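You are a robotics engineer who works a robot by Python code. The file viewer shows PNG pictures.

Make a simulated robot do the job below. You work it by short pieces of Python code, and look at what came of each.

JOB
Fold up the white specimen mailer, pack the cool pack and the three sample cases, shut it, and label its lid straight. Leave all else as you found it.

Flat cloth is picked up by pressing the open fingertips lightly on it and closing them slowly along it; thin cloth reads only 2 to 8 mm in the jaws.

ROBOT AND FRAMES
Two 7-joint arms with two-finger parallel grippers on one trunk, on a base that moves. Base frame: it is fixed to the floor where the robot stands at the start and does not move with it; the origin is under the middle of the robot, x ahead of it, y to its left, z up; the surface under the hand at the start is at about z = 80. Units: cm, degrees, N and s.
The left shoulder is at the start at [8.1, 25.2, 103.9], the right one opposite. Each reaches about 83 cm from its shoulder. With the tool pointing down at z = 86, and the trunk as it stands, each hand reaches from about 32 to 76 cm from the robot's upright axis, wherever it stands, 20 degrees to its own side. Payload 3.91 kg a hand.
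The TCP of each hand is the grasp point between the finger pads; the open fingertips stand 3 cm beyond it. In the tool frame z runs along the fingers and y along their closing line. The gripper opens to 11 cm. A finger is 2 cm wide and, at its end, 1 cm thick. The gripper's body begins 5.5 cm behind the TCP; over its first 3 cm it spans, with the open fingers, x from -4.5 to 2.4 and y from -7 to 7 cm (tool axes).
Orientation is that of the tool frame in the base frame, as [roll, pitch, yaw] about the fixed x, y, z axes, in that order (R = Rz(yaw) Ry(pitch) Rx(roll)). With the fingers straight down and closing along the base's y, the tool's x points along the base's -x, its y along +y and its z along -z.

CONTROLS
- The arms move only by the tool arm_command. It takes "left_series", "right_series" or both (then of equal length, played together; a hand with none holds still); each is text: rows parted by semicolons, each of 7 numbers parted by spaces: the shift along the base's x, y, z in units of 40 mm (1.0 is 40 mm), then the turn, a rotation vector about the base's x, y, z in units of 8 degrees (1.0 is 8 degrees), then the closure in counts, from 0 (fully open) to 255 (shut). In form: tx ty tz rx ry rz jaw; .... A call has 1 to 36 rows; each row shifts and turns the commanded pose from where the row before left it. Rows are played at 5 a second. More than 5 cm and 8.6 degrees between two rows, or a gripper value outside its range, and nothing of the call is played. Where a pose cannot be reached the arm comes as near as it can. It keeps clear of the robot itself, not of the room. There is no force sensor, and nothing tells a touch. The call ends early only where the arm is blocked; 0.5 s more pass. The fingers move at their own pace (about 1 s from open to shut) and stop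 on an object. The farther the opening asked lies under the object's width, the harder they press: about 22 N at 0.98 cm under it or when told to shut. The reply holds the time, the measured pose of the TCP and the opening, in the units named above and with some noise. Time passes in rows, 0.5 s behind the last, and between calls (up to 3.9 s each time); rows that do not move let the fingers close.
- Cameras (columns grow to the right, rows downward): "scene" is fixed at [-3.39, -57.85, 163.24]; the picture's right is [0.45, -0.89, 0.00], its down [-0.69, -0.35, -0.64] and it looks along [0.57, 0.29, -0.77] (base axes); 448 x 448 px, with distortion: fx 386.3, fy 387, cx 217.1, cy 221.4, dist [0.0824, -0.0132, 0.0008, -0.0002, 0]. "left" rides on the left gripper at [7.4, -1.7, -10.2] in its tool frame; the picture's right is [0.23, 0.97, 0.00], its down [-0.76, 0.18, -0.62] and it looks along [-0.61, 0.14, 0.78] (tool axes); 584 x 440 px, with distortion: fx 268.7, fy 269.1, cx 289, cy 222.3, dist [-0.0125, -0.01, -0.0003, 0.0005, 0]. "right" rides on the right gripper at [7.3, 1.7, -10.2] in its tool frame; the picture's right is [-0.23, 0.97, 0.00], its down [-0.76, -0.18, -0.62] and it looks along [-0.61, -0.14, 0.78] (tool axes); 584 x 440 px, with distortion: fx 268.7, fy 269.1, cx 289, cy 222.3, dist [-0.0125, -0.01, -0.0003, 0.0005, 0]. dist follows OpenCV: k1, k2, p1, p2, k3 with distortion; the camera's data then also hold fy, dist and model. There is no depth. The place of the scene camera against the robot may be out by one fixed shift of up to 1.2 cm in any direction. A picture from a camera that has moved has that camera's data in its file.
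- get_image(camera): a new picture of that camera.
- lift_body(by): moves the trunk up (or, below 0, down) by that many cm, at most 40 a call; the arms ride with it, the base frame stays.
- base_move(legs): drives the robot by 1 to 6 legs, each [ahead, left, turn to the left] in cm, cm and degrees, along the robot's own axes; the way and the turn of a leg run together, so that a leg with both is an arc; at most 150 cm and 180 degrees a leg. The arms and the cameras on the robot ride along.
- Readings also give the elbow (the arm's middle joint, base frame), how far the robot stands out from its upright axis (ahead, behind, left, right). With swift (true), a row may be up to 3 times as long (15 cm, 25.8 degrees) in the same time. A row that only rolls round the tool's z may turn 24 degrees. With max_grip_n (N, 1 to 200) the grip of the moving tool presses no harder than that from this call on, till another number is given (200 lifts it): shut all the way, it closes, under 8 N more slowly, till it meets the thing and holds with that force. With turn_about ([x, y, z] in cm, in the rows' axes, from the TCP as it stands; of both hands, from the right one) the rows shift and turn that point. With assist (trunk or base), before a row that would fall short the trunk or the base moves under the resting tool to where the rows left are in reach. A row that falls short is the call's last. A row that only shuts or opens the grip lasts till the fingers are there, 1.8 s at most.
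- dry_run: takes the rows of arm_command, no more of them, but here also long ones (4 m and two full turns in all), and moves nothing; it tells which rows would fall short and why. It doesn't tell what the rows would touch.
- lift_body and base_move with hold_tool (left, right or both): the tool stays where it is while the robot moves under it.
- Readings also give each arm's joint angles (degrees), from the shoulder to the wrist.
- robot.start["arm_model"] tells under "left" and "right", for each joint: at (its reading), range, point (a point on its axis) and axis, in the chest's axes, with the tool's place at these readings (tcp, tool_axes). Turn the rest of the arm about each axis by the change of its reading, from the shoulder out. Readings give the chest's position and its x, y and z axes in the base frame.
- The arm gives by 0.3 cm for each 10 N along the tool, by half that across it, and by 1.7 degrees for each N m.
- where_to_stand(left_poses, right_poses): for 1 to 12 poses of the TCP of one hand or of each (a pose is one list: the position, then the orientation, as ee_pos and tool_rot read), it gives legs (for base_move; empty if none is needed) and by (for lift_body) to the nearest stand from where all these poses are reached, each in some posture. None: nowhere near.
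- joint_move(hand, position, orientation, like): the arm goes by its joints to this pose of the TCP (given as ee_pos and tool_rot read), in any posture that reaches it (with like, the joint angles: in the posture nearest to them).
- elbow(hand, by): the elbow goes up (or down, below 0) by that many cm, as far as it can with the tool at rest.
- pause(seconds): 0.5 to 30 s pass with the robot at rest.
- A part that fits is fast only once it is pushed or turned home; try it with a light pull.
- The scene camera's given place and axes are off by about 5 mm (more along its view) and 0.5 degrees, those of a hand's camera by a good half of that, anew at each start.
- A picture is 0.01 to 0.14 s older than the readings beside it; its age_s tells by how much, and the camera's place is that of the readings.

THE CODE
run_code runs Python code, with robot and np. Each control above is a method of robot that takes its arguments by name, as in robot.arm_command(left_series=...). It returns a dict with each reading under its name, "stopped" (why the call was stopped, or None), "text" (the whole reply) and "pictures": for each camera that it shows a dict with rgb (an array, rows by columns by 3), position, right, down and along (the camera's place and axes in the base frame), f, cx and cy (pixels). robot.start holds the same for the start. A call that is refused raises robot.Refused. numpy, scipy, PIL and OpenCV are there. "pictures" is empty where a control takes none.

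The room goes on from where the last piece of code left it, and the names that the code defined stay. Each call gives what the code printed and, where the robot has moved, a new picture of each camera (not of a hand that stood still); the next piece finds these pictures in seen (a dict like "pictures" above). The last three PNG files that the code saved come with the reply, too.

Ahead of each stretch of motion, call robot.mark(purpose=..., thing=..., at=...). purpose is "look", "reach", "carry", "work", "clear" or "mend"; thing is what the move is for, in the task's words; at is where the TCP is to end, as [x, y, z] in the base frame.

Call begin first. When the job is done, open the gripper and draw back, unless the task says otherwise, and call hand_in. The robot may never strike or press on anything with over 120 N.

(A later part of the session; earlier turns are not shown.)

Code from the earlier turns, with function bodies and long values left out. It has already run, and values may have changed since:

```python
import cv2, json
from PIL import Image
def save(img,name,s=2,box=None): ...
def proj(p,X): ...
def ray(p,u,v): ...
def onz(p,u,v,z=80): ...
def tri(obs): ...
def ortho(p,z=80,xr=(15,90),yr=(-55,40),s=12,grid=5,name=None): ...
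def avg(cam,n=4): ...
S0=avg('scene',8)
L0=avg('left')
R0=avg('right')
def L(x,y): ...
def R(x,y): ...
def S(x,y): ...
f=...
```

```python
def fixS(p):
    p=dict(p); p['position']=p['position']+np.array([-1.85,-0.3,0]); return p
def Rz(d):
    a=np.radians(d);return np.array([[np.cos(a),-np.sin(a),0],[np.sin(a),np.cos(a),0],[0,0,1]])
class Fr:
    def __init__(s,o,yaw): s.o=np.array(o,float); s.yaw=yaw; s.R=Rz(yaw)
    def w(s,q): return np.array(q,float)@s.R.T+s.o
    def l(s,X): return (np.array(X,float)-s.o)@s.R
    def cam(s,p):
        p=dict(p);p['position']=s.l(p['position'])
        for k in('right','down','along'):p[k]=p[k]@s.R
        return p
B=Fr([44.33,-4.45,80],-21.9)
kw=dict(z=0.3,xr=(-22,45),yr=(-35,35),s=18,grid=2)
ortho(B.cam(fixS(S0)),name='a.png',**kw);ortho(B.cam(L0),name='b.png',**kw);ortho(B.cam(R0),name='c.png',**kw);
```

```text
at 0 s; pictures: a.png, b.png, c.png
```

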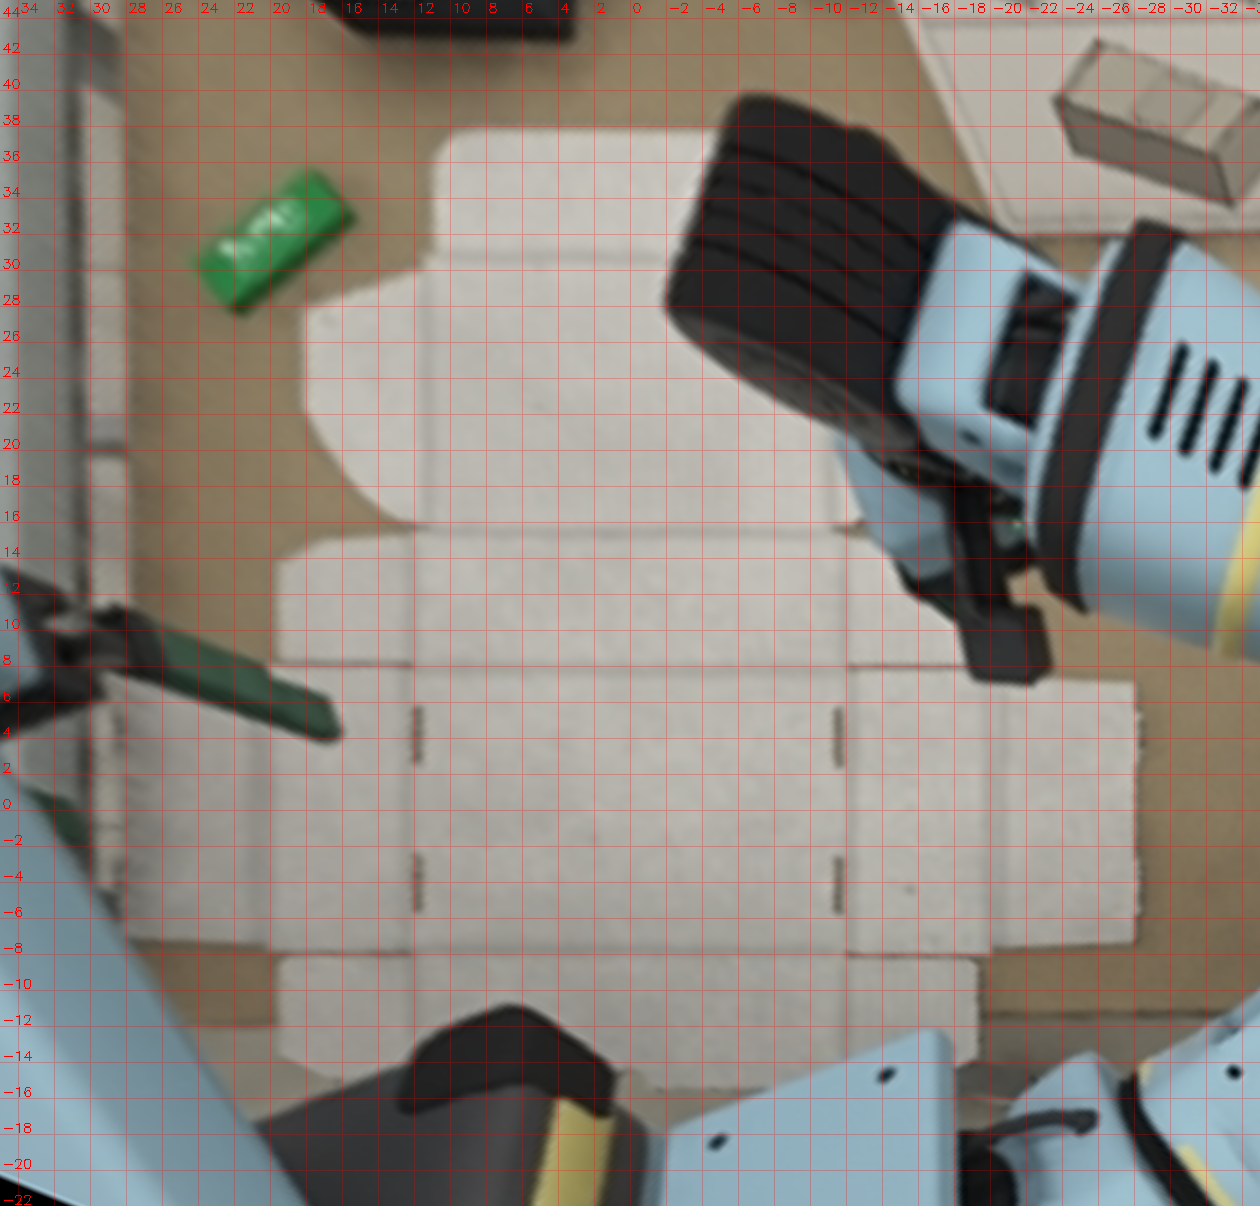

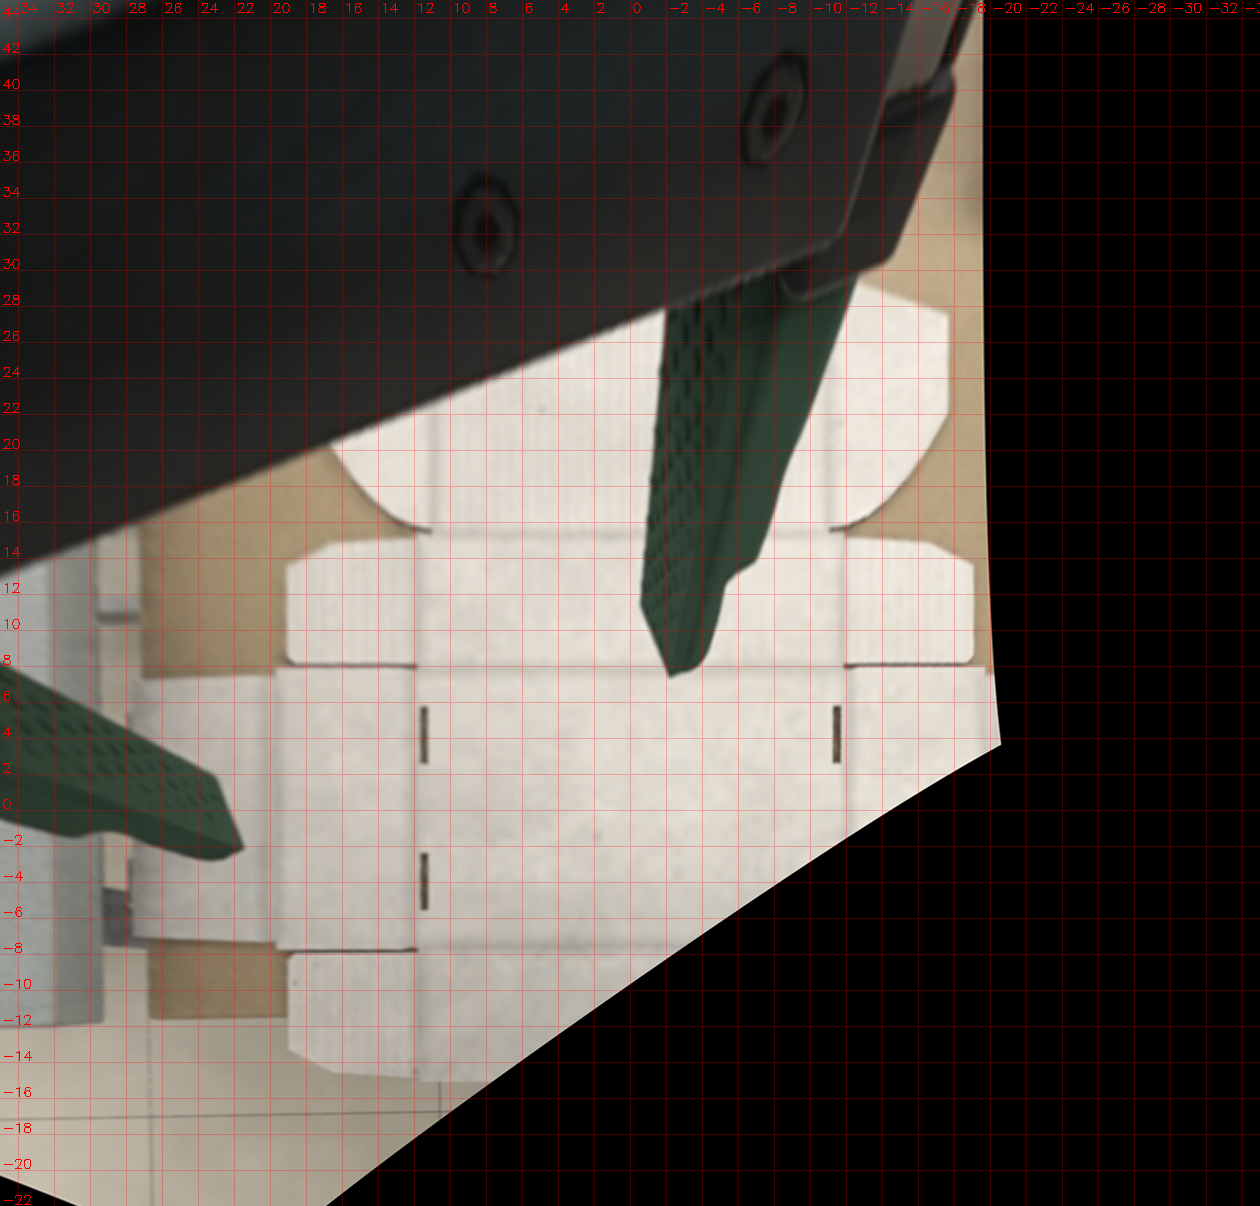

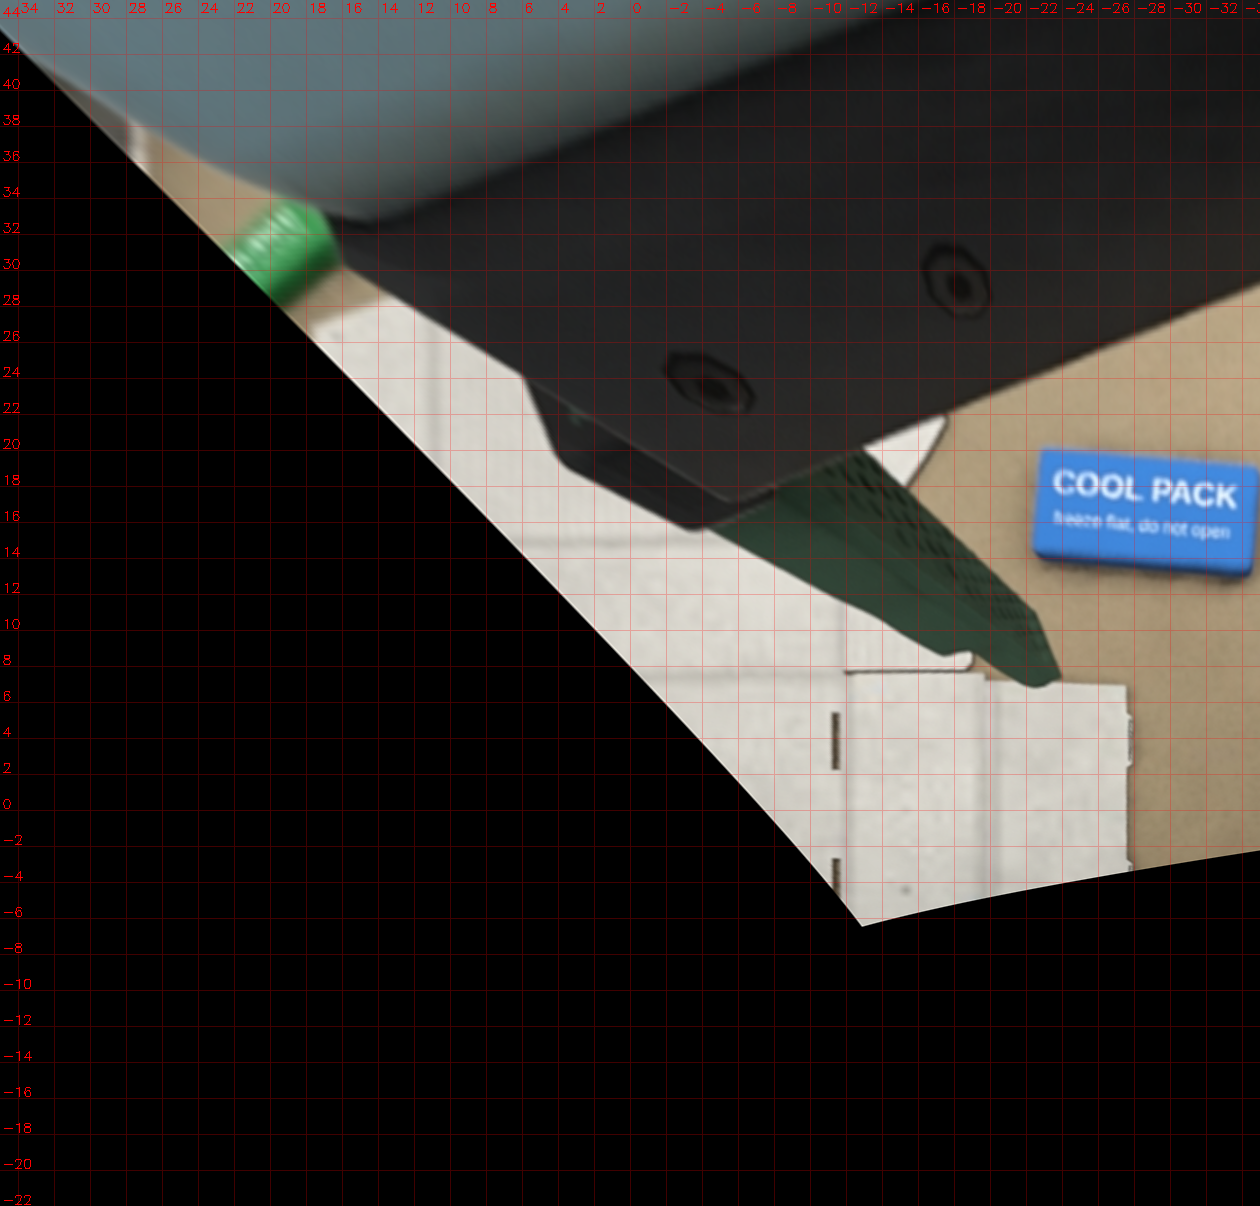

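```python
S0=avg('scene',24)
SB=B.cam(fixS(S0)); LB=B.cam(L0); RB=B.cam(R0)
print('scene in box',SB['position'])
# grey table: near corner (left cam), edge lines
for z in (0,2,3,4,5,6,8):
    print(z,'L corner top',onz(LB,1225/2.5,409/2.5,z),'L edge',onz(LB,900/2.5,700/2.5,z),'S corner',onz(SB,666/3,246/3,z),'S edge',onz(SB,330/3,400/3,z))
src=np.float32([[250+379/6,90+84/6],[250+72/6,90+700/6],[250+880/6,90+1313/6]])
# card corners: TL, BL, BR and a point on top edge / right edge
TL=np.array([250+379/6,90+84/6]);BLc=np.array([250+72/6,90+700/6]);BRc=np.array([250+880/6,90+1313/6])
t2=np.array([250+1188/6,90+490/6]); r2=np.array([250+1188/6,90+950/6])
def inter(a,b,c,d):
    l1=np.cross(np.r_[a,1],np.r_[b,1]);l2=np.cross(np.r_[c,1],np.r_[d,1]);x=np.cross(l1,l2);return x[:2]/x[2]
TR=inter(TL,t2,BRc,r2)
H=cv2.getPerspectiveTransform(np.float32([TL,TR,BRc,BLc])-.5,np.float32([[0,0],[1500,0],[1500,1100],[0,1100]]))
im=cv2.warpPerspective(S0['rgb'],H,(1500,1100),flags=cv2.INTER_LANCZOS4)
im=np.clip((im.astype(float)-110)*2.2+40,0,255).astype(np.uint8)
Image.fromarray(im).save('a.png')
ortho(SB,z=0,xr=(-25,75),yr=(-60,70),s=10,grid=5,name='b.png');
save(L0['rgb'],'c.png',4,(380,130,584,440))
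```

```text
scene in box [-25.96 -68.31  83.24]
0 L corner top [-11.77  29.72   0.  ] L edge [13.1 32.1  0. ] S corner [66.8  35.09  0.  ] S edge [17.06 36.22  0.  ]
2 L corner top [-11.63  27.81   2.  ] L edge [11.57 30.03  2.  ] S corner [64.58 32.61  2.  ] S edge [16.02 33.71  2.  ]
3 L corner top [-11.56  26.86   3.  ] L edge [10.8 29.   3. ] S corner [63.46 31.36  3.  ] S edge [15.5  32.46  3.  ]
4 L corner top [-11.49  25.9    4.  ] L edge [10.03 27.96  4.  ] S corner [62.35 30.12  4.  ] S edge [14.99 31.2   4.  ]
5 L corner top [-11.42  24.95   5.  ] L edge [ 9.27 26.93  5.  ] S corner [61.23 28.88  5.  ] S edge [14.47 29.94  5.  ]
6 L corner top [-11.36  23.99   6.  ] L edge [ 8.5  25.89  6.  ] S corner [60.12 27.64  6.  ] S edge [13.95 28.69  6.  ]
8 L corner top [-11.22  22.09   8.  ] L edge [ 6.96 23.83  8.  ] S corner [57.89 25.15  8.  ] S edge [12.92 26.18  8.  ]
at 0 s; pictures: a.png, b.png, c.png
```

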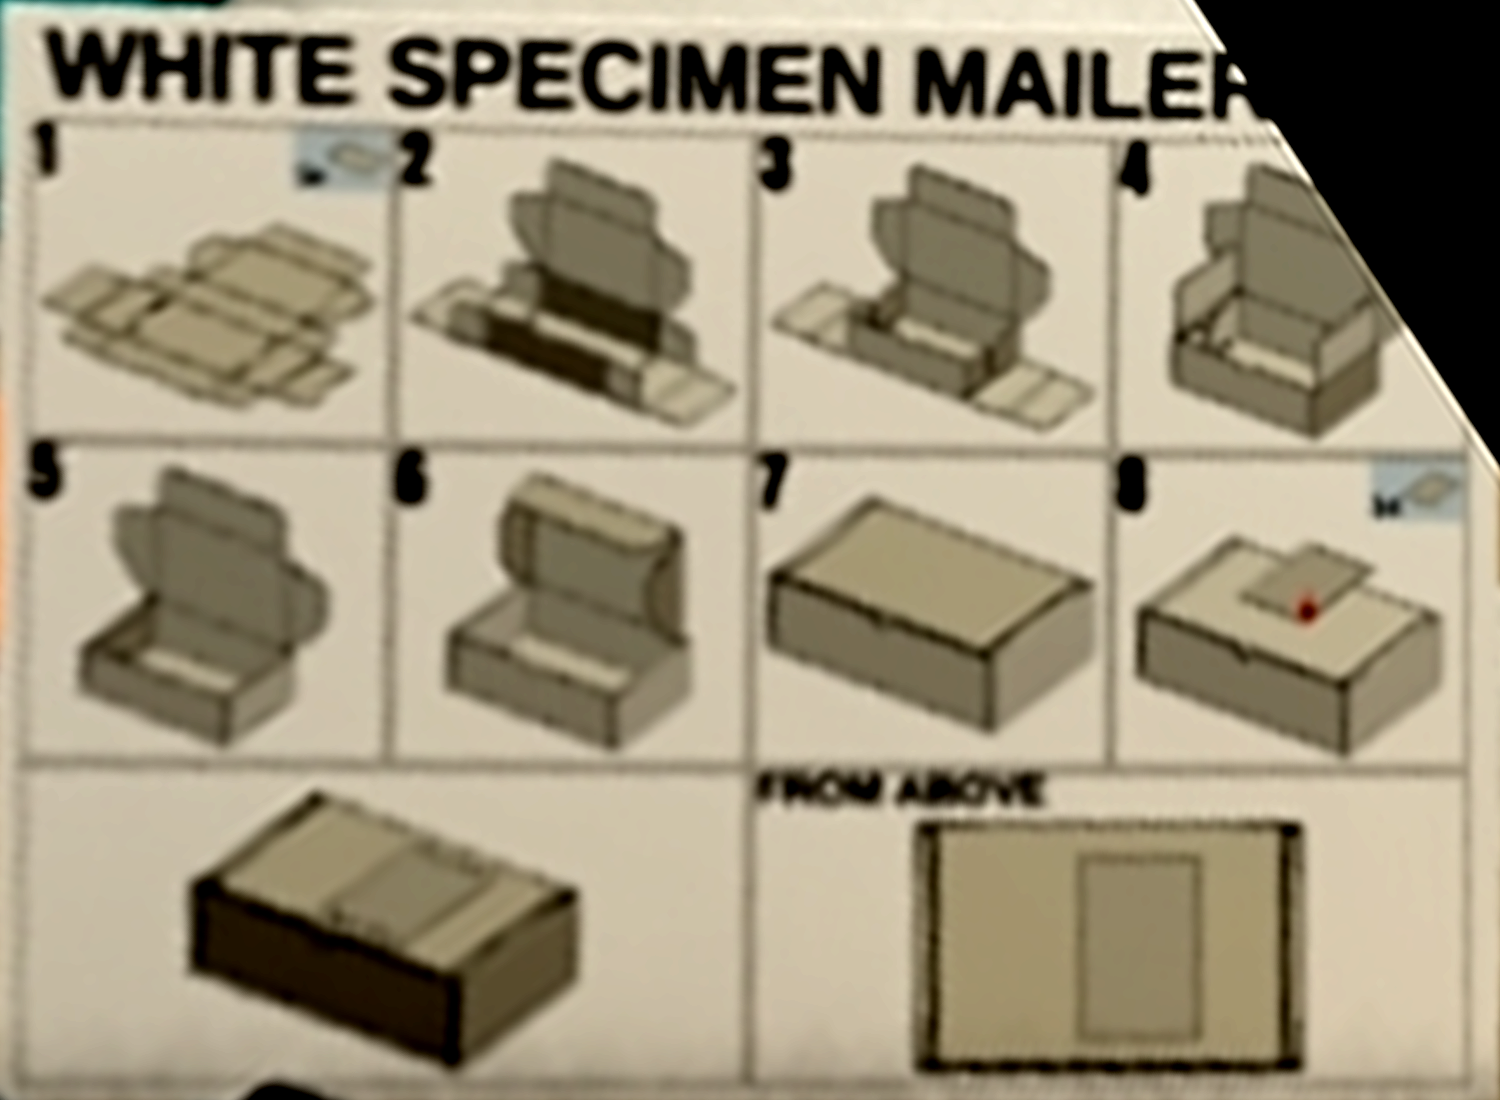

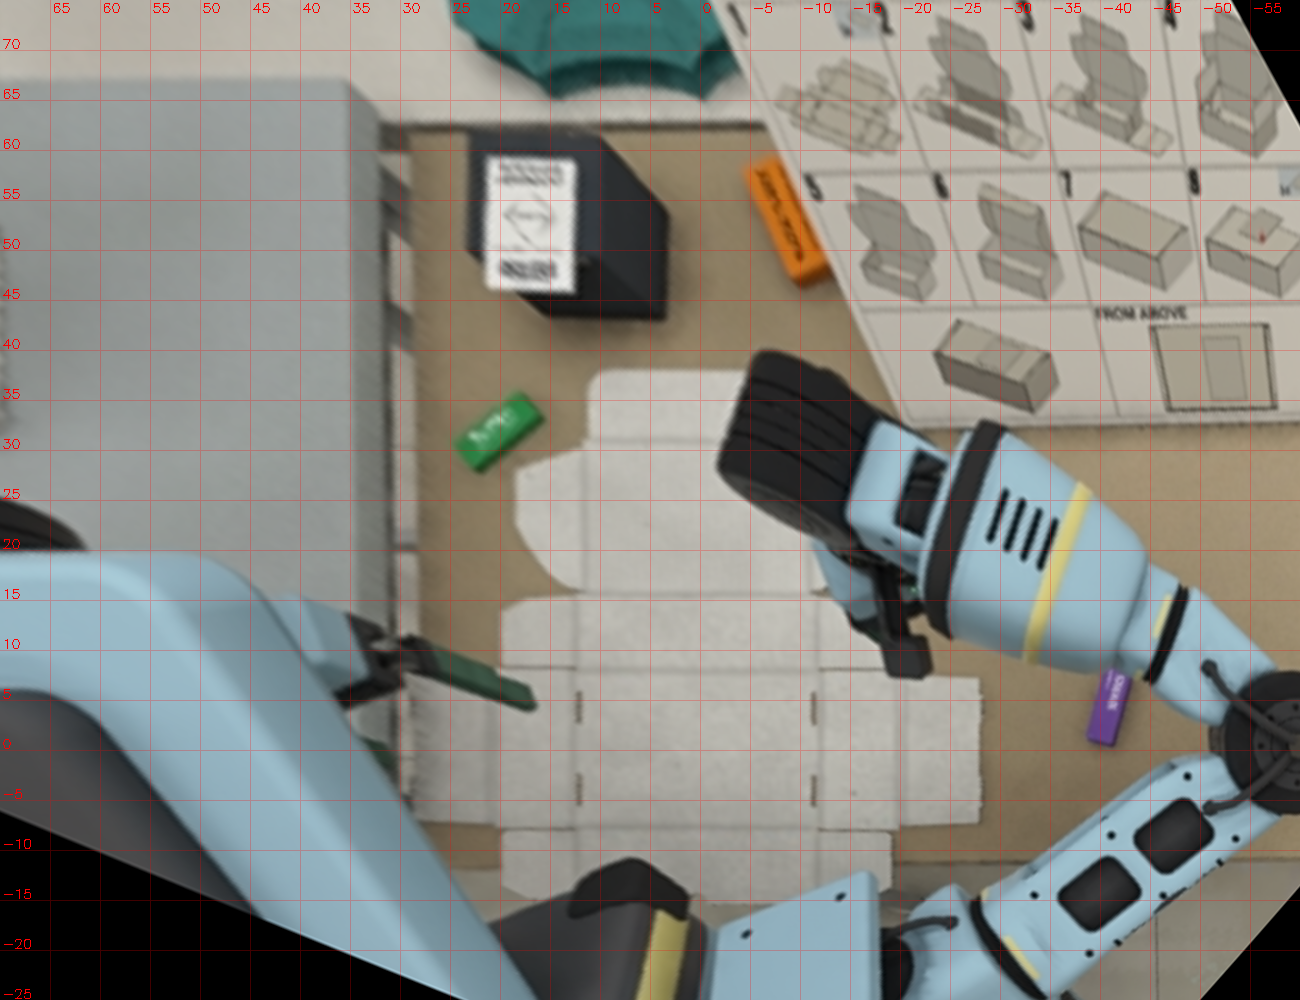

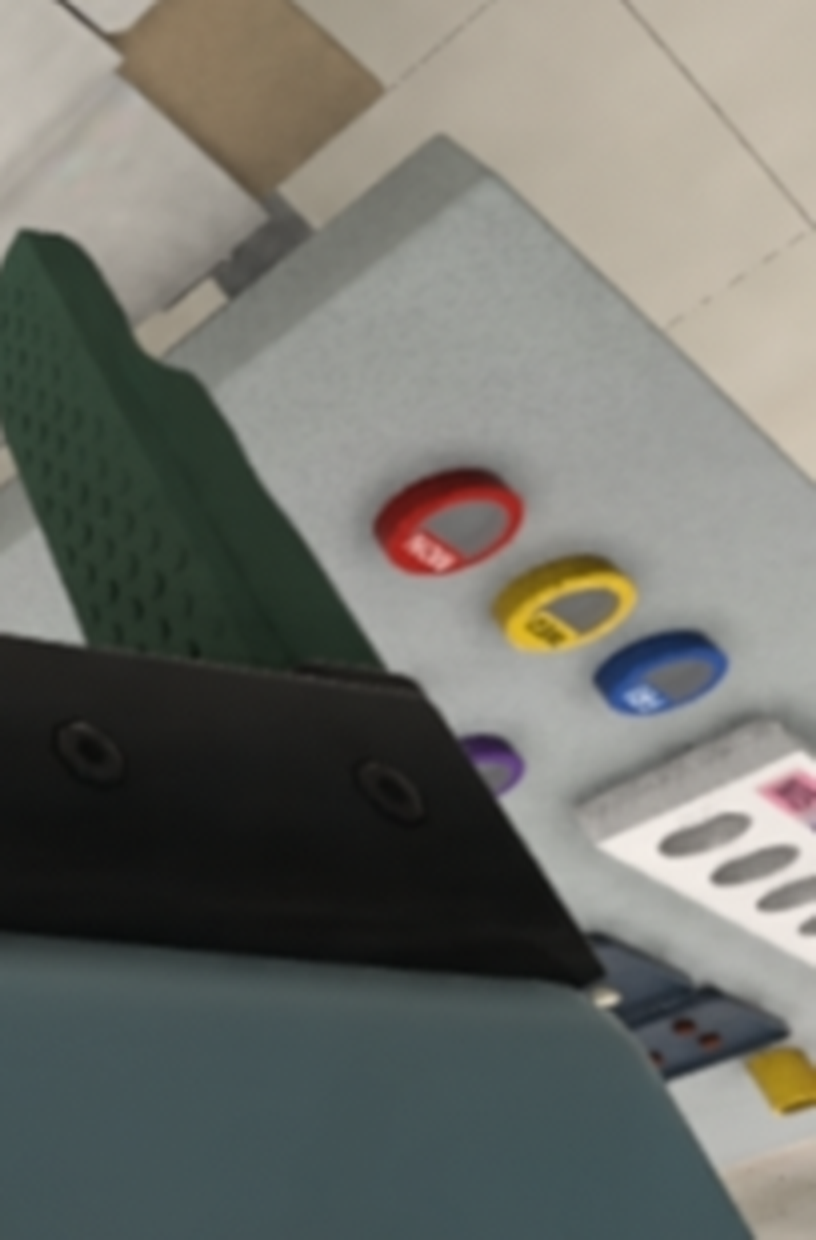

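```python
from scipy.spatial.transform import Rotation as Rot
def Rrpy(r): return Rot.from_euler('xyz',r,degrees=True).as_matrix()
def rpy(R): return Rot.from_matrix(R).as_euler('xyz',degrees=True)
def toolcam(p,pos,R):
    p=dict(p);p['position']=(p['position']-pos)@R
    for k in('right','down','along'):p[k]=p[k]@R
    return p
def planeview(p,o,ex,ey,xr,yr,s=60,grid=1,name=None):
    # image x along ex, image y (down) along ey
    W=int((xr[1]-xr[0])*s);H=int((yr[1]-yr[0])*s)
    A,Bb=np.meshgrid(xr[0]+(np.arange(W)+.5)/s,yr[0]+(np.arange(H)+.5)/s)
    X=np.array(o,float)+A.reshape(-1,1)*np.array(ex)+Bb.reshape(-1,1)*np.array(ey)
    uv=proj(p,X).astype(np.float32)
    im=cv2.remap(p['rgb'],uv[:,0].reshape(H,W),uv[:,1].reshape(H,W),cv2.INTER_CUBIC)
    o2=im.copy()
    for a in np.arange(np.ceil(xr[0]/grid)*grid,xr[1],grid):
        c=int((a-xr[0])*s);cv2.line(o2,(c,0),(c,H),(255,0,0),1)
        for q in(im,o2):cv2.putText(q,'%g'%a,(c+2,12),0,.45,(255,0,0),1)
    for a in np.arange(np.ceil(yr[0]/grid)*grid,yr[1],grid):
        c=int((a-yr[0])*s);cv2.line(o2,(0,c),(W,c),(255,0,0),1)
        for q in(im,o2):cv2.putText(q,'%g'%a,(2,c-2),0,.45,(255,0,0),1)
    im=cv2.addWeighted(im,.7,o2,.3,0)
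    if name: Image.fromarray(im).save(name)
    return im
st=robot.start
Lt=toolcam(L0,np.array(st['left_ee_pos']),Rrpy(st['left_tool_rot']))
print(Lt['position'])
Lt['rgb']=(255*(Lt['rgb']/255.)**.55).astype(np.uint8)
planeview(Lt,[1,0,0],[0,1,0],[0,0,1],(-10,10),(-6,5),name='a.png');
AM=st['arm_model']
def fk(h,q,chest=None):
    m=AM[h];T=np.eye(4);pts=[]
    for i in range(7):
        p=np.array(m['point'][i]);a=np.array(m['axis'][i]);a=a/np.linalg.norm(a)
        pts.append(T[:3,:3]@p+T[:3,3])
        R=Rot.from_rotvec(a*np.radians(q[i]-m['at'][i])).as_matrix()
        E=np.eye(4);E[:3,:3]=R;E[:3,3]=p-R@p;T=T@E
    pos=T[:3,:3]@np.array(m['tcp'])+T[:3,3];R=T[:3,:3]@np.array(m['tool_axes']).T
    pts=np.array(pts)
    if chest is not None:
        c,C=chest;pos=C@pos+c;R=C@R;pts=pts@C.T+c
    return pos,R,pts
def chest_of(r): return np.array(r['chest position']),np.array(r['chest axes']).T
for h in('left','right'):
    pos,R,pts=fk(h,st[h+'_joint angles'],chest_of(st));print(pos,rpy(R));print(pts)
    print(np.linalg.norm(pts[3]-pts[1]),np.linalg.norm(pts[5]-pts[3]),np.linalg.norm(pos-pts[5]))
```

```text
[  7.37  -1.75 -10.13]
[43.11  2.15 99.57] [ 179.96   -0.03 -179.98]
[[  8.01  18.23 103.82]
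 [  8.01  25.23 103.82]
 [ 17.62  27.78 104.73]
 [ 40.66  31.01 107.92]
 [ 43.46  21.85 111.67]
 [ 43.13   2.14 118.56]
 [ 43.12   2.14 113.06]]
33.415273174487965 30.861878323868964 18.993232718311585
[ 37.08 -38.48  96.13] [-179.88    0.15 -179.99]
[[  8.01 -18.17 103.82]
 [  8.01 -25.17 103.82]
 [  9.84 -34.92 102.72]
 [ 16.78 -57.32 101.49]
 [ 24.66 -52.73 106.23]
 [ 37.03 -38.44 115.13]
 [ 37.05 -38.45 109.63]]
33.41082728470092 30.865365245302655 18.996025692390543
at 0 s; pictures: a.png
```

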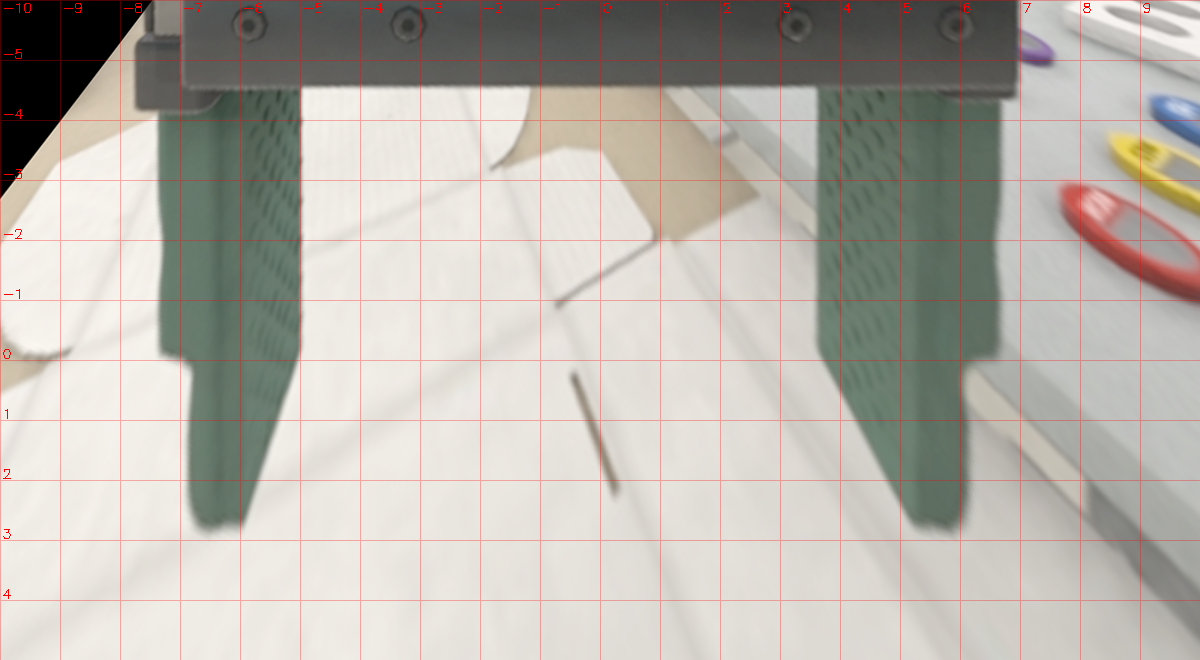

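```python
Rt=toolcam(R0,np.array(st['right_ee_pos']),Rrpy(st['right_tool_rot']))
print(Rt['position'])
Rt['rgb']=(255*(Rt['rgb']/255.)**.55).astype(np.uint8)
planeview(Rt,[1,0,0],[0,1,0],[0,0,1],(-10,10),(-6,5),name='a.png');
```

```text
[  7.46   1.8  -10.15]
at 0 s; pictures: a.png
```

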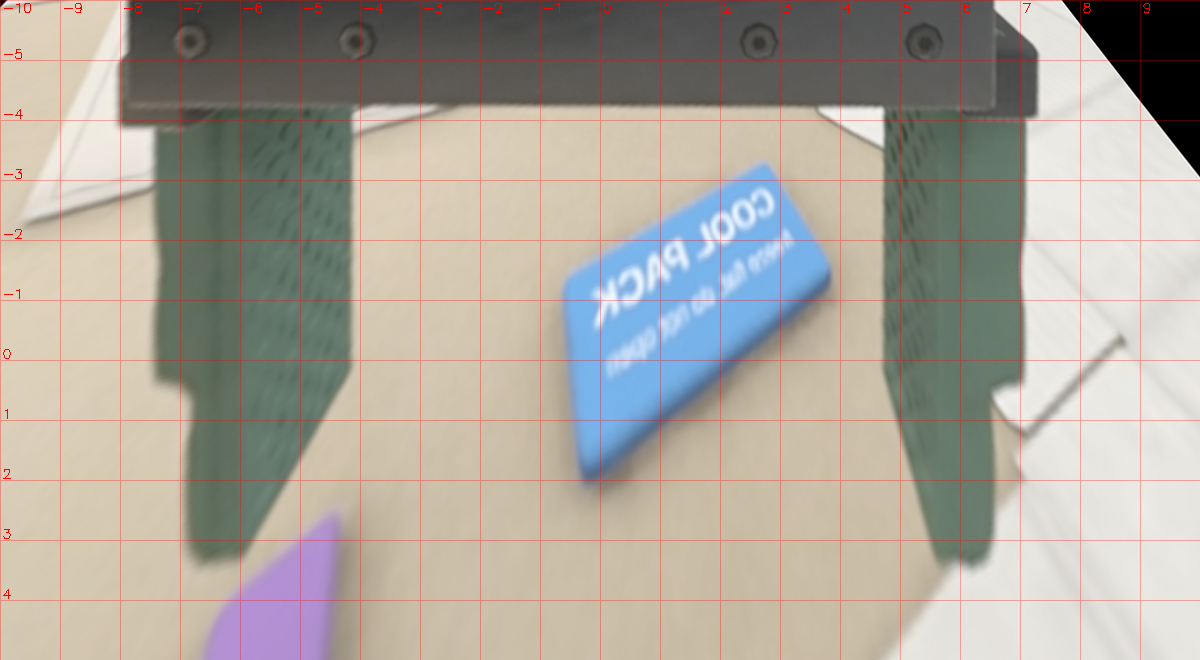

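```python
from scipy.optimize import least_squares
NOM={'left':dict(position=np.array([7.4,-1.7,-10.2])),'right':dict(position=np.array([7.3,1.7,-10.2]))}
def campose(p): return np.array([p['right'],p['down'],p['along']]).T
def adj(p,d):
    # d: translation in camera axes (3), rotation deg in camera axes (3)
    p=dict(p);C=campose(p);p['position']=p['position']+C@d[:3]
    C=C@Rot.from_rotvec(np.radians(d[3:6])).as_matrix()
    p['right'],p['down'],p['along']=C.T;return p
Lt0=dict(Lt);Rt0=dict(Rt)
fo={'left':[(-5.95,2.77),(-5.0,-.15),(5.2,2.77),(3.62,-.15),(-5.87,-5.6),(-3.2,-5.6),(3.27,-5.6),(5.93,-5.6)],
    'right':[(-5.95,3.27),(-4.15,.17),(5.6,3.33),(4.72,.17),(-6.85,-5.33),(-4.07,-5.33),(2.65,-5.3),(5.42,-5.3)]}
fpx={h:proj(c,[[1,y,z] for y,z in fo[h]]) for h,c in(('left',Lt0),('right',Rt0))}
Ln=dict(Lt0,position=NOM['left']['position']);Rn=dict(Rt0,position=NOM['right']['position'])
# blank features (symbolic)
obs=[]
def ob(c,g): obs.append((c,g))
ob(L(218,243),('c',1,-1));ob(R(778,650),('c',1,-1));ob(S(875,853),('c',1,-1))
ob(L(696,514),('c',1,1));ob(S(583,565),('c',1,1));ob(L(905,257),('c',-1,1));ob(S(290,720),('c',-1,1));ob(S(570,1050),('c',-1,-1))
for c in(L(240,201),R(849,574),S(826,873)):ob(c,('a',1,-1))
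for c in(L(256,125),R(930,450),S(767,910)):ob(c,('b',1,-1))
for c in(L(860,296),S(338,702)):ob(c,('a',-1,1))
for c in(L(816,354),S(398,669)):ob(c,('b',-1,1))
for c in(L(748,436),S(488,619)):ob(c,('b',1,1))
for c in(L(714,480),S(548,590)):ob(c,('a',1,1))
for c in(R(1076,220),S(671,973)):ob(c,('b',-1,-1))
ob(S(610,1012),('a',-1,-1))
for c in(L(206,393),S(998,757)):ob(c,('l',1,-1))
for c in(L(613,594),S(716,500)):ob(c,('l',1,1))
for c in(R(222,530),S(1087,1090)):ob(c,('i',1,-1))
ob(S(808,1298),('i',-1,-1));ob(L(1117,457),('i',-1,1));ob(L(908,622),('i',1,1))
def res(x):
    dl,dr,ds=x[0:6],x[6:12],x[12:18];fr=Fr([x[18],x[19],x[20]],x[21])
    G={'c':x[22:24],'a':x[24:26],'b':x[26:28],'l':x[28:30],'i':x[30:32]}
    a,b,zs,xs,zt,xf=x[32:38]
    r=[]
    F=[[xf,-5.5,zt],[-xf,-5.5,zt],[xf,5.5,zt],[-xf,5.5,zt],[xs,-a,zs],[xs,-b,zs],[xs,b,zs],[xs,a,zs]]
    r+=list((proj(adj(Ln,dl),F)-fpx['left']).ravel()/1.5);r+=list((proj(adj(Rn,dr),F)-fpx['right']).ravel()/1.5)
    for (p,u,v),(k,su,sv) in obs:
        d=dl if p is L0 else dr if p is R0 else ds
        r+=list((proj(adj(p,d),fr.w([su*G[k][0],sv*G[k][1],0]))[0]-[u,v])/(0.4 if d is ds else .8))
    r+=list(dl/.3)+list(dr/.3)+list(ds/[1,1,1,.5,.5,.5])+[(xs-2.45)/.1,(zt-2.97)/.05,(xf-1)/.05]
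    return np.array(r)
x0=np.r_[np.zeros(18),44.33,-4.45,80.3,-21.9,7.9,11.9,5.7,11.45,2.6,11.45,15.5,11,7.2,27.6,4.7,2.5,-6.5,2.4,3,1]
sol=least_squares(res,x0);x=sol.x
cov=np.linalg.inv(sol.jac.T@sol.jac);sd=np.sqrt(np.diag(cov))
print(np.sqrt(np.mean(sol.fun**2)));print(x[:6],x[6:12],x[12:18]);print(x[18:22],sd[18:22]);print(x[22:32]);print(x[32:])
CAL={'left':x[:6].copy(),'right':x[6:12].copy(),'scene':x[12:18].copy()}
```

```text
Traceback (most recent call last):
  File "code9", line 18, in <module>
    ob(L(218,243),('c',1,-1));ob(R(778,650),('c',1,-1));ob(S(875,853),('c',1,-1))
                                 ~^^^^^^^^^
TypeError: 'numpy.ndarray' object is not callable
at 0 s; pictures: none, as the robot has not moved
```

```python
def R(x,y): return (R0,300+(x+.5)/4-.5,(y+.5)/4-.5)
obs=[]
ob(L(218,243),('c',1,-1));ob(R(778,650),('c',1,-1));ob(S(875,853),('c',1,-1))
ob(L(696,514),('c',1,1));ob(S(583,565),('c',1,1));ob(L(905,257),('c',-1,1));ob(S(290,720),('c',-1,1));ob(S(570,1050),('c',-1,-1))
for c in(L(240,201),R(849,574),S(826,873)):ob(c,('a',1,-1))
for c in(L(256,125),R(930,450),S(767,910)):ob(c,('b',1,-1))
for c in(L(860,296),S(338,702)):ob(c,('a',-1,1))
for c in(L(816,354),S(398,669)):ob(c,('b',-1,1))
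for c in(L(748,436),S(488,619)):ob(c,('b',1,1))
for c in(L(714,480),S(548,590)):ob(c,('a',1,1))
for c in(R(1076,220),S(671,973)):ob(c,('b',-1,-1))
ob(S(610,1012),('a',-1,-1))
for c in(L(206,393),S(998,757)):ob(c,('l',1,-1))
for c in(L(613,594),S(716,500)):ob(c,('l',1,1))
for c in(R(222,530),S(1087,1090)):ob(c,('i',1,-1))
ob(S(808,1298),('i',-1,-1));ob(L(1117,457),('i',-1,1));ob(L(908,622),('i',1,1))
def res(x):
    dl,dr,ds=x[0:6],x[6:12],x[12:18];fr=Fr([x[18],x[19],x[20]],x[21])
    G={'c':x[22:24],'a':x[24:26],'b':x[26:28],'l':x[28:30],'i':x[30:32]}
    a,b,zs,xs,zt,xf=x[32:38]
    r=[]
    F=[[xf,-5.5,zt],[-xf,-5.5,zt],[xf,5.5,zt],[-xf,5.5,zt],[xs,-a,zs],[xs,-b,zs],[xs,b,zs],[xs,a,zs]]
    r+=list((proj(adj(Ln,dl),F)-fpx['left']).ravel()/1.5);r+=list((proj(adj(Rn,dr),F)-fpx['right']).ravel()/1.5)
    for (p,u,v),(k,su,sv) in obs:
        d=dl if p is L0 else dr if p is R0 else ds
        r+=list((proj(adj(p,d),fr.w([su*G[k][0],sv*G[k][1],0]))[0]-[u,v])/(0.4 if d is ds else .8))
    r+=list(dl/.3)+list(dr/.3)+list(ds/[1,1,1,.5,.5,.5])+[(xs-2.45)/.1,(zt-2.97)/.05,(xf-1)/.05]
    return np.array(r)
x0=np.r_[np.zeros(18),44.33,-4.45,80.3,-21.9,7.9,11.9,5.7,11.45,2.6,11.45,15.5,11,7.2,27.6,4.7,2.5,-6.5,2.4,3,1]
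sol=least_squares(res,x0);x=sol.x
cov=np.linalg.inv(sol.jac.T@sol.jac);sd=np.sqrt(np.diag(cov))
print(np.sqrt(np.mean(sol.fun**2)));print(x[:6],x[6:12],x[12:18]);print(x[18:22],sd[18:22]);print(x[22:32]);print(x[32:])
CAL={'left':x[:6].copy(),'right':x[6:12].copy(),'scene':x[12:18].copy()}
```

```text
0.6185993150221536
[ 0.29 -0.1   0.41 -0.14  0.04  0.18] [ 0.23 -0.12  0.3  -0.25 -0.16  0.15] [-1.38  0.49  0.72 -0.44  0.16 -0.08]
[ 44.59  -4.1   79.84 -22.09] [0.09 0.08 0.14 0.16]
[ 7.9  11.91  5.64 11.45  2.51 11.49 15.52 11.15  7.17 27.56]
[ 4.55  2.49 -6.34  2.37  2.95  0.95]
at 0 s; pictures: none, as the robot has not moved
```

```python
T=Fr([44.59,-4.1,79.6],-22.09)   # table frame: origin at blank's first floor centre, w=0 on table
def cal(p,c): return adj(p,CAL[c])
def unit(v): v=np.array(v,float);return v/np.linalg.norm(v)
def ori(z,x=None,y=None):
    z=unit(z)
    if x is not None:
        x=np.array(x,float);x=unit(x-z*(x@z));y=np.cross(z,x)
    else:
        y=np.array(y,float);y=unit(y-z*(y@z));x=np.cross(y,z)
    return np.array([x,y,z]).T
def RV(ax,d): return Rot.from_rotvec(unit(ax)*np.radians(d)).as_matrix()
U,V,Wz=np.eye(3)
# fast FK with jacobian
def rod(a,t):
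    K=np.array([[0,-a[2],a[1]],[a[2],0,-a[0]],[-a[1],a[0],0]]);return np.eye(3)+np.sin(t)*K+(1-np.cos(t))*K@K
MM={h:(np.array(m['point']),np.array([unit(a) for a in m['axis']]),np.array(m['at']),np.array(m['range']),np.array(m['tcp']),Rot.from_matrix(np.array(m['tool_axes']).T).as_matrix()) for h,m in AM.items()}
def fkj(h,q):
    Pp,Aa,at,rg,tcp,Rt_=MM[h];Rm=np.eye(3);t=np.zeros(3);ps=[];as_=[]
    for i in range(7):
        ps.append(Rm@Pp[i]+t);as_.append(Rm@Aa[i])
        Ri=rod(Aa[i],np.radians(q[i]-at[i]));t=t+Rm@(Pp[i]-Ri@Pp[i]);Rm=Rm@Ri
    pos=Rm@tcp+t;ps=np.array(ps);as_=np.array(as_)
    J=np.vstack([np.cross(as_,pos-ps).T,as_.T*20])*np.pi/180
    return pos,Rm@Rt_,ps,J
def ik(h,pos,Rm,q0,chest,it=60,gain=1.0):
    c,C=chest;pos=C.T@(pos-c);Rm=C.T@Rm;q=np.array(q0,float);rg=MM[h][3];mid=rg.mean(1);half=(rg[:,1]-rg[:,0])/2
    for k in range(it):
        p,Rr,ps,J=fkj(h,q);e=np.r_[pos-p,Rot.from_matrix(Rm@Rr.T).as_rotvec()*20]
        Jp=J.T@np.linalg.inv(J@J.T+1e-4*np.eye(6));dq=Jp@e
        s=(q-mid)/half;g=-(s**7)*12*gain*(k<it-6)
        dq=dq+(np.eye(7)-Jp@J)@g
        dq*=min(1,15/(abs(dq).max()+1e-9));q=np.clip(q+dq,rg[:,0],rg[:,1])
    p,Rr,ps,J=fkj(h,q);e=np.r_[pos-p,Rot.from_matrix(Rm@Rr.T).as_rotvec()*20]
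    return q,np.linalg.norm(e),ps@C.T+c
c0,C0=chest_of(st)
def chest_at(u,v,yaw=0,dz=0):  # in T frame
    return Rz(yaw)@np.array([c0[0]-.14,0,0])+[u,v,c0[2]-79.6+dz],Rz(yaw)@C0
def margin(h,q): rg=MM[h][3];return np.minimum(q-rg[:,0],rg[:,1]-q).min()
def trypath(h,poses,chest,seeds=None,show=True):
    best=[]
    for s in (seeds or [[40,40,-30,100,0,0,0],[40,40,-30,100,90,-40,-90],[40,40,-30,100,-90,40,90],[40,40,-30,100,90,40,90],[40,40,-30,100,-90,-40,-90],[40,40,-30,100,90,-40,90],[40,40,-30,100,-90,40,-90]]):
        q=np.array(s,float);out=[]
        for i,(p,Rm) in enumerate(poses):
            q,e,ps=ik(h,np.array(p,float),Rm,q,chest,it=50 if i==0 else 16);out.append((q.copy(),e,ps[3]))
        best.append((max(o[1] for o in out)*20-min(margin(h,o[0]) for o in out),out))
    best.sort(key=lambda b:b[0])
    if show:
        for q,e,el in best[0][1]: print('  ',q.round(0),'err %.2f'%e,'elbow',el.round(0))
    return best[0]
def about(p,Rm,c,ax,d):
    Q=RV(ax,d);return np.array(c)+Q@(np.array(p)-c),Q@Rm
# left hand on front wall
for sx in(1,-1):
  for psi in (35,55):
    z=np.array([np.cos(np.radians(psi)),-np.sin(np.radians(psi)),0]);Rm=ori(z,y=[0,0,sx]);tip=np.array([-12.8,6,0.1]);p=tip-3*z
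    poses=[(p,Rm)];h0=np.array([-7.65,0,.1])
    for t in(.33,.66,1):
        pp,RR=about(p,Rm,h0,V,32*t);poses.append((pp+np.array([-7,-5,24])*t,RR))
    for t in(.5,0):
        pp,RR=about(p,Rm,h0,V,32*t);poses.append((pp+np.array([-7,-5,24*t]),RR))
    for a in(30,60,90,125):
        pp,RR=about(p,Rm,h0,V,a);poses.append((pp+np.array([-7,-5,0]),RR))
    print('sx',sx,'psi',psi,'cam dir',Rm[:,0]);trypath('left',poses,chest_at(-55,-5))
```

```text
sx 1 psi 35 cam dir [ 0.57  0.82 -0.  ]
   [ 10.  29. -20. 137.  16. -13. -90.] err 0.00 elbow [-56.  35.  -4.]
   [ 15.  22. -18. 144.  17. -50. -82.] err 12.47 elbow [-54.  32.  -6.]
   [  44.   11.  -22.  144.   20. -101.  -64.] err 19.33 elbow [-38.  25.  -8.]
   [ 109.   25.  -33.  144.   63. -109.   -5.] err 8.07 elbow [-17.  33.  19.]
   [ 71.  59. -70. 144. -10. -76. -17.] err 24.51 elbow [-34.  47.   9.]
   [ 50.  51. -85. 142. -69. -52.  -2.] err 0.00 elbow [-40.  44.   2.]
   [ 63.  53. -75. 144. -11. -67. -14.] err 12.21 elbow [-35.  45.   5.]
   [ 84.  47. -60. 144.  48. -76.  -8.] err 5.09 elbow [-27.  43.  10.]
   [ 93.  43. -57. 129.  86. -78. -12.] err 0.00 elbow [-24.  41.  12.]
   [ 97.  34. -62.  98. 115. -88. -18.] err 0.00 elbow [-21.  37.  12.]
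sx 1 psi 55 cam dir [ 0.82  0.57 -0.  ]
   [ 20.  44. -21. 130. -76.  16.  21.] err 0.00 elbow [-50.  43.  -0.]
   [  24.   38.  -11.  144. -121.   38.   83.] err 3.35 elbow [-49.  40.  -2.]
   [  44.   32.   -8.  144. -122.   68.  115.] err 11.79 elbow [-39.  37.  -3.]
   [  84.   27.  -14.  144. -110.   89.  150.] err 7.84 elbow [-22.  35.   7.]
   [  25.   36.  -13.  144. -135.   52.  104.] err 15.89 elbow [-48.  39.  -3.]
   [  16.   45.  -33.  139. -126.    6.   60.] err 0.00 elbow [-52.  43.  -0.]
   [  17.   24.  -14.  144. -129.   56.   91.] err 4.44 elbow [-53.  33.  -6.]
   [  40.   23.  -13.  144. -118.   83.  127.] err 0.55 elbow [-41.  32.  -6.]
   [ 57.  26. -19. 129. -99.  90. 150.] err 0.00 elbow [-32.  34.  -2.]
   [ 71.  31. -34. 105. -74.  87. 163.] err 0.00 elbow [-27.  36.   3.]
sx -1 psi 35 cam dir [-0.57 -0.82 -0.  ]
   [ 10.  28. -19. 137.  21. -13.  85.] err 0.00 elbow [-57.  35.  -4.]
   [ 14.  18. -16. 144.  19. -51.  93.] err 12.40 elbow [-55.  30.  -7.]
   [  43.    6.  -21.  144.   19. -103.  111.] err 19.06 elbow [-39.  23.  -8.]
   [ 105.   19.  -30.  144.   61. -115.  171.] err 7.66 elbow [-16.  30.  16.]
   [ 54.  54. -56. 144.  -8. -75. 152.] err 24.61 elbow [-38.  46.   5.]
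   [ 19.  43. -51. 142. -63. -30. 163.] err 0.00 elbow [-52.  41.  -1.]
   [ 33.  41. -46. 144.  -2. -64. 139.] err 12.39 elbow [-45.  40.  -2.]
   [ 56.  25. -32. 144.  44. -99. 149.] err 4.43 elbow [-33.  33.  -3.]
   [  75.   28.  -34.  129.   77. -100.  165.] err 0.00 elbow [-25.  34.   3.]
   [ 91.  31. -53.  98. 110. -94. 165.] err 0.00 elbow [-21.  35.  10.]
sx -1 psi 55 cam dir [-0.82 -0.57 -0.  ]
   [ 19.  40. -17. 130.  99. -20.  24.] err 0.00 elbow [-51.  41.  -2.]
   [ 24.  38. -11. 144.  59. -38.  83.] err 3.37 elbow [-49.  40.  -2.]
   [ 44.  32.  -8. 144.  58. -68. 115.] err 11.82 elbow [-39.  38.  -3.]
   [ 84.  27. -14. 144.  70. -90. 150.] err 7.83 elbow [-22.  35.   7.]
   [ 25.  37. -14. 144.  44. -51. 106.] err 15.99 elbow [-48.  40.  -3.]
   [ 17.  46. -34. 139.  42.  -5.  72.] err 0.00 elbow [-52.  43.   0.]
   [ 19.  33. -18. 144.  48. -49.  98.] err 4.60 elbow [-51.  37.  -4.]
   [ 41.  27. -16. 144.  63. -79. 129.] err 0.58 elbow [-40.  35.  -5.]
   [ 58.  28. -20. 129.  82. -88. 151.] err 0.00 elbow [-32.  35.  -2.]
   [ 72.  32. -34. 105. 106. -87. 163.] err 0.00 elbow [-27.  36.   3.]
at 0 s; pictures: none, as the robot has not moved
```

```python
psi=45
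z=np.array([np.cos(np.radians(psi)),-np.sin(np.radians(psi)),0]);Rm=ori(z,y=[0,0,-1]);tip=np.array([-12.8,6,0.1]);p=tip-3*z
h0=np.array([-7.65,0,.1]);poses=[about(p,Rm,h0,V,a) for a in(0,30,60,90,125,90)]
for t in(.5,1):
    pp,RR=about(p,Rm,h0,V,90);poses.append((pp+np.array([-7,-4,20])*t,RR))
poses.append((pp+np.array([-7,-4,0]),RR))
trypath('left',poses,chest_at(-58,-4),seeds=[[30,40,-30,120,-80,20,-150]])
last=None
def summary(r):
    global last
    last=r
    for h in('left','right'):
        pos=T.l(r[h+'_ee_pos']);Rm=T.R.T@Rrpy(r[h+'_tool_rot'])
        s='%s T-pos %s z%s x%s gap %.2f q%s'%(h,pos,Rm[:,2],Rm[:,0],r[h+'_finger_gap'],np.round(r[h+'_joint angles']))
        if h in cmd: s+=' | err %s %.1fdeg'%(pos-cmd[h][0],np.degrees(Rot.from_matrix(Rm@cmd[h][1].T).magnitude()))
        print(s)
    print('t',r['time'],'stopped',r['stopped'],'robot',T.l(list(r['robot x, y, heading'][:2])+[79.6])[:2],r['robot x, y, heading'][2]-T.yaw,'chest z',r['chest position'][2])
cmd={}
robot.mark(purpose='reach',thing='white specimen mailer',at=list(T.w([-15,-2,20])))
r=robot.base_move(legs=[[-13.4,11.2,-22.1]]);summary(r);print(r['text'])
```

```text
[  21.   34.  -21.  130. -121.   15. -122.] err 0.00 elbow [-54.  39.  -4.]
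   [  31.   20.   -9.  139. -132.   64.  -86.] err 0.00 elbow [-49.  32.  -7.]
   [  55.   26.  -15.  130. -118.   87.  -54.] err 0.00 elbow [-36.  35.  -3.]
   [ 76.  31. -28. 108. -95.  92. -37.] err 0.00 elbow [-29.  37.   4.]
   [ 92.  27. -46.  74. -70.  99. -32.] err 0.00 elbow [-23.  35.  10.]
   [ 86.  42. -45. 108. -85.  77. -37.] err 0.00 elbow [-28.  42.  10.]
   [ 98.  42. -45. 115. -79.  80. -23.] err 0.00 elbow [-26.  42.  15.]
   [114.  39. -46. 115. -70.  83. -10.] err 0.00 elbow [-23.  40.  22.]
   [ 90.  46. -56. 123. -88.  67. -23.] err 0.00 elbow [-29.  44.  12.]
left T-pos [-14.95  -2.1   19.98] z[ 0.  0. -1.] x[-1.   -0.01 -0.  ] gap 11.02 q[129.  15. -70. 103. -80. 109. -89.]
right T-pos [-20.56 -42.75  16.52] z[ 0. -0. -1.] x[-1.   -0.01 -0.  ] gap 10.98 q[  93.   78.  -33.  127.  102. -115.   49.]
t 2.0 stopped None robot [-57.83  -4.56] 0.39000000000000057 chest z 104.96
time: 2.0
left_ee_pos: [29.95, -0.43, 99.58]
left_tool_rot: [-180.0, 0.1, 158.5]
left_finger_gap: 11.02
left_joint angles: [129.0, 14.8, -70.2, 103.1, -79.6, 109.3, -89.0]
left_elbow: [38.21, 27.34, 107.69]
right_ee_pos: [9.46, -35.98, 96.12]
right_tool_rot: [-179.9, 0.2, 158.4]
right_finger_gap: 10.98
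right_joint angles: [92.6, 77.6, -32.6, 127.3, 101.6, -115.2, 49.0]
right_elbow: [-16.28, -45.95, 101.8]
trunk travel left (down, up): [-30.0, 21.4]
robot x, y, heading: [-10.71, 13.42, -21.7]
stands out: [49.1, 31.6, 37.3, 64.8]
chest position: [-5.05, 11.13, 104.96]
chest axes: [[0.7745, -0.3066, -0.5533], [0.368, 0.9298, -0.0002], [0.5146, -0.2035, 0.8329]]
at 2 s; pictures: scene, right, left
```

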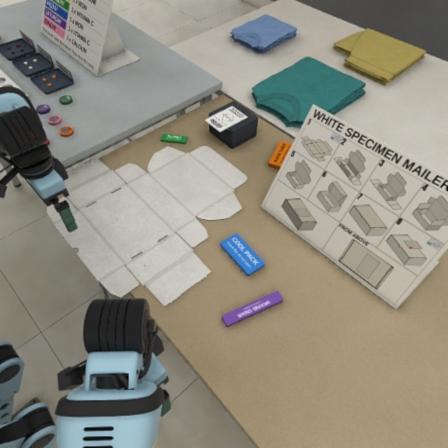

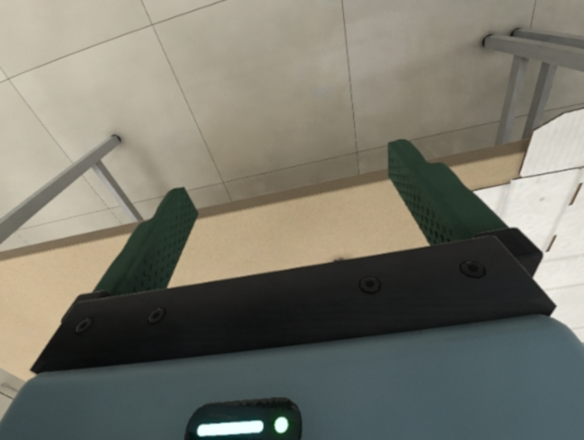

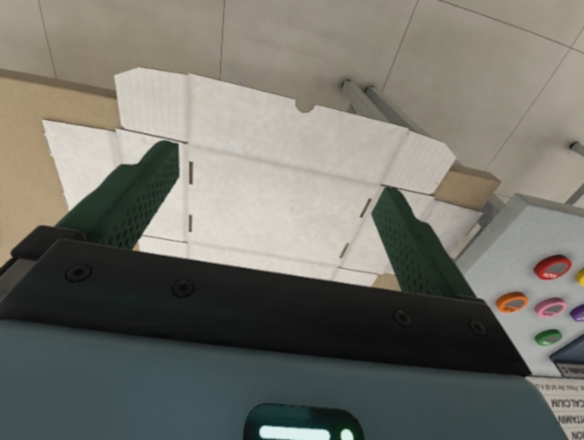

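```python
def look(c,n=4): return T.cam(cal(avg(c,n),c))
S1=look('scene',12);L1=look('left');R1=look('right')
L0c=T.cam(cal(L0,'left'));R0c=T.cam(cal(R0,'right'))
ortho(S1,z=0.25,xr=(-20,62),yr=(-50,36),s=15,grid=2,name='a.png')
ortho(L1,z=0.25,xr=(-20,20),yr=(-32,38),s=18,grid=2,name='b.png')
save(L1['rgb'],'c.png',2.5,(0,40,584,360))
print(tri([(L0c,380+487/4,130+177/4),(L1,526,196)]))
```

```text
(array([-11.72,  28.78,   3.19]), [0.23174713435443708, 0.23174713435443978])
at 2 s; pictures: a.png, b.png, c.png
```

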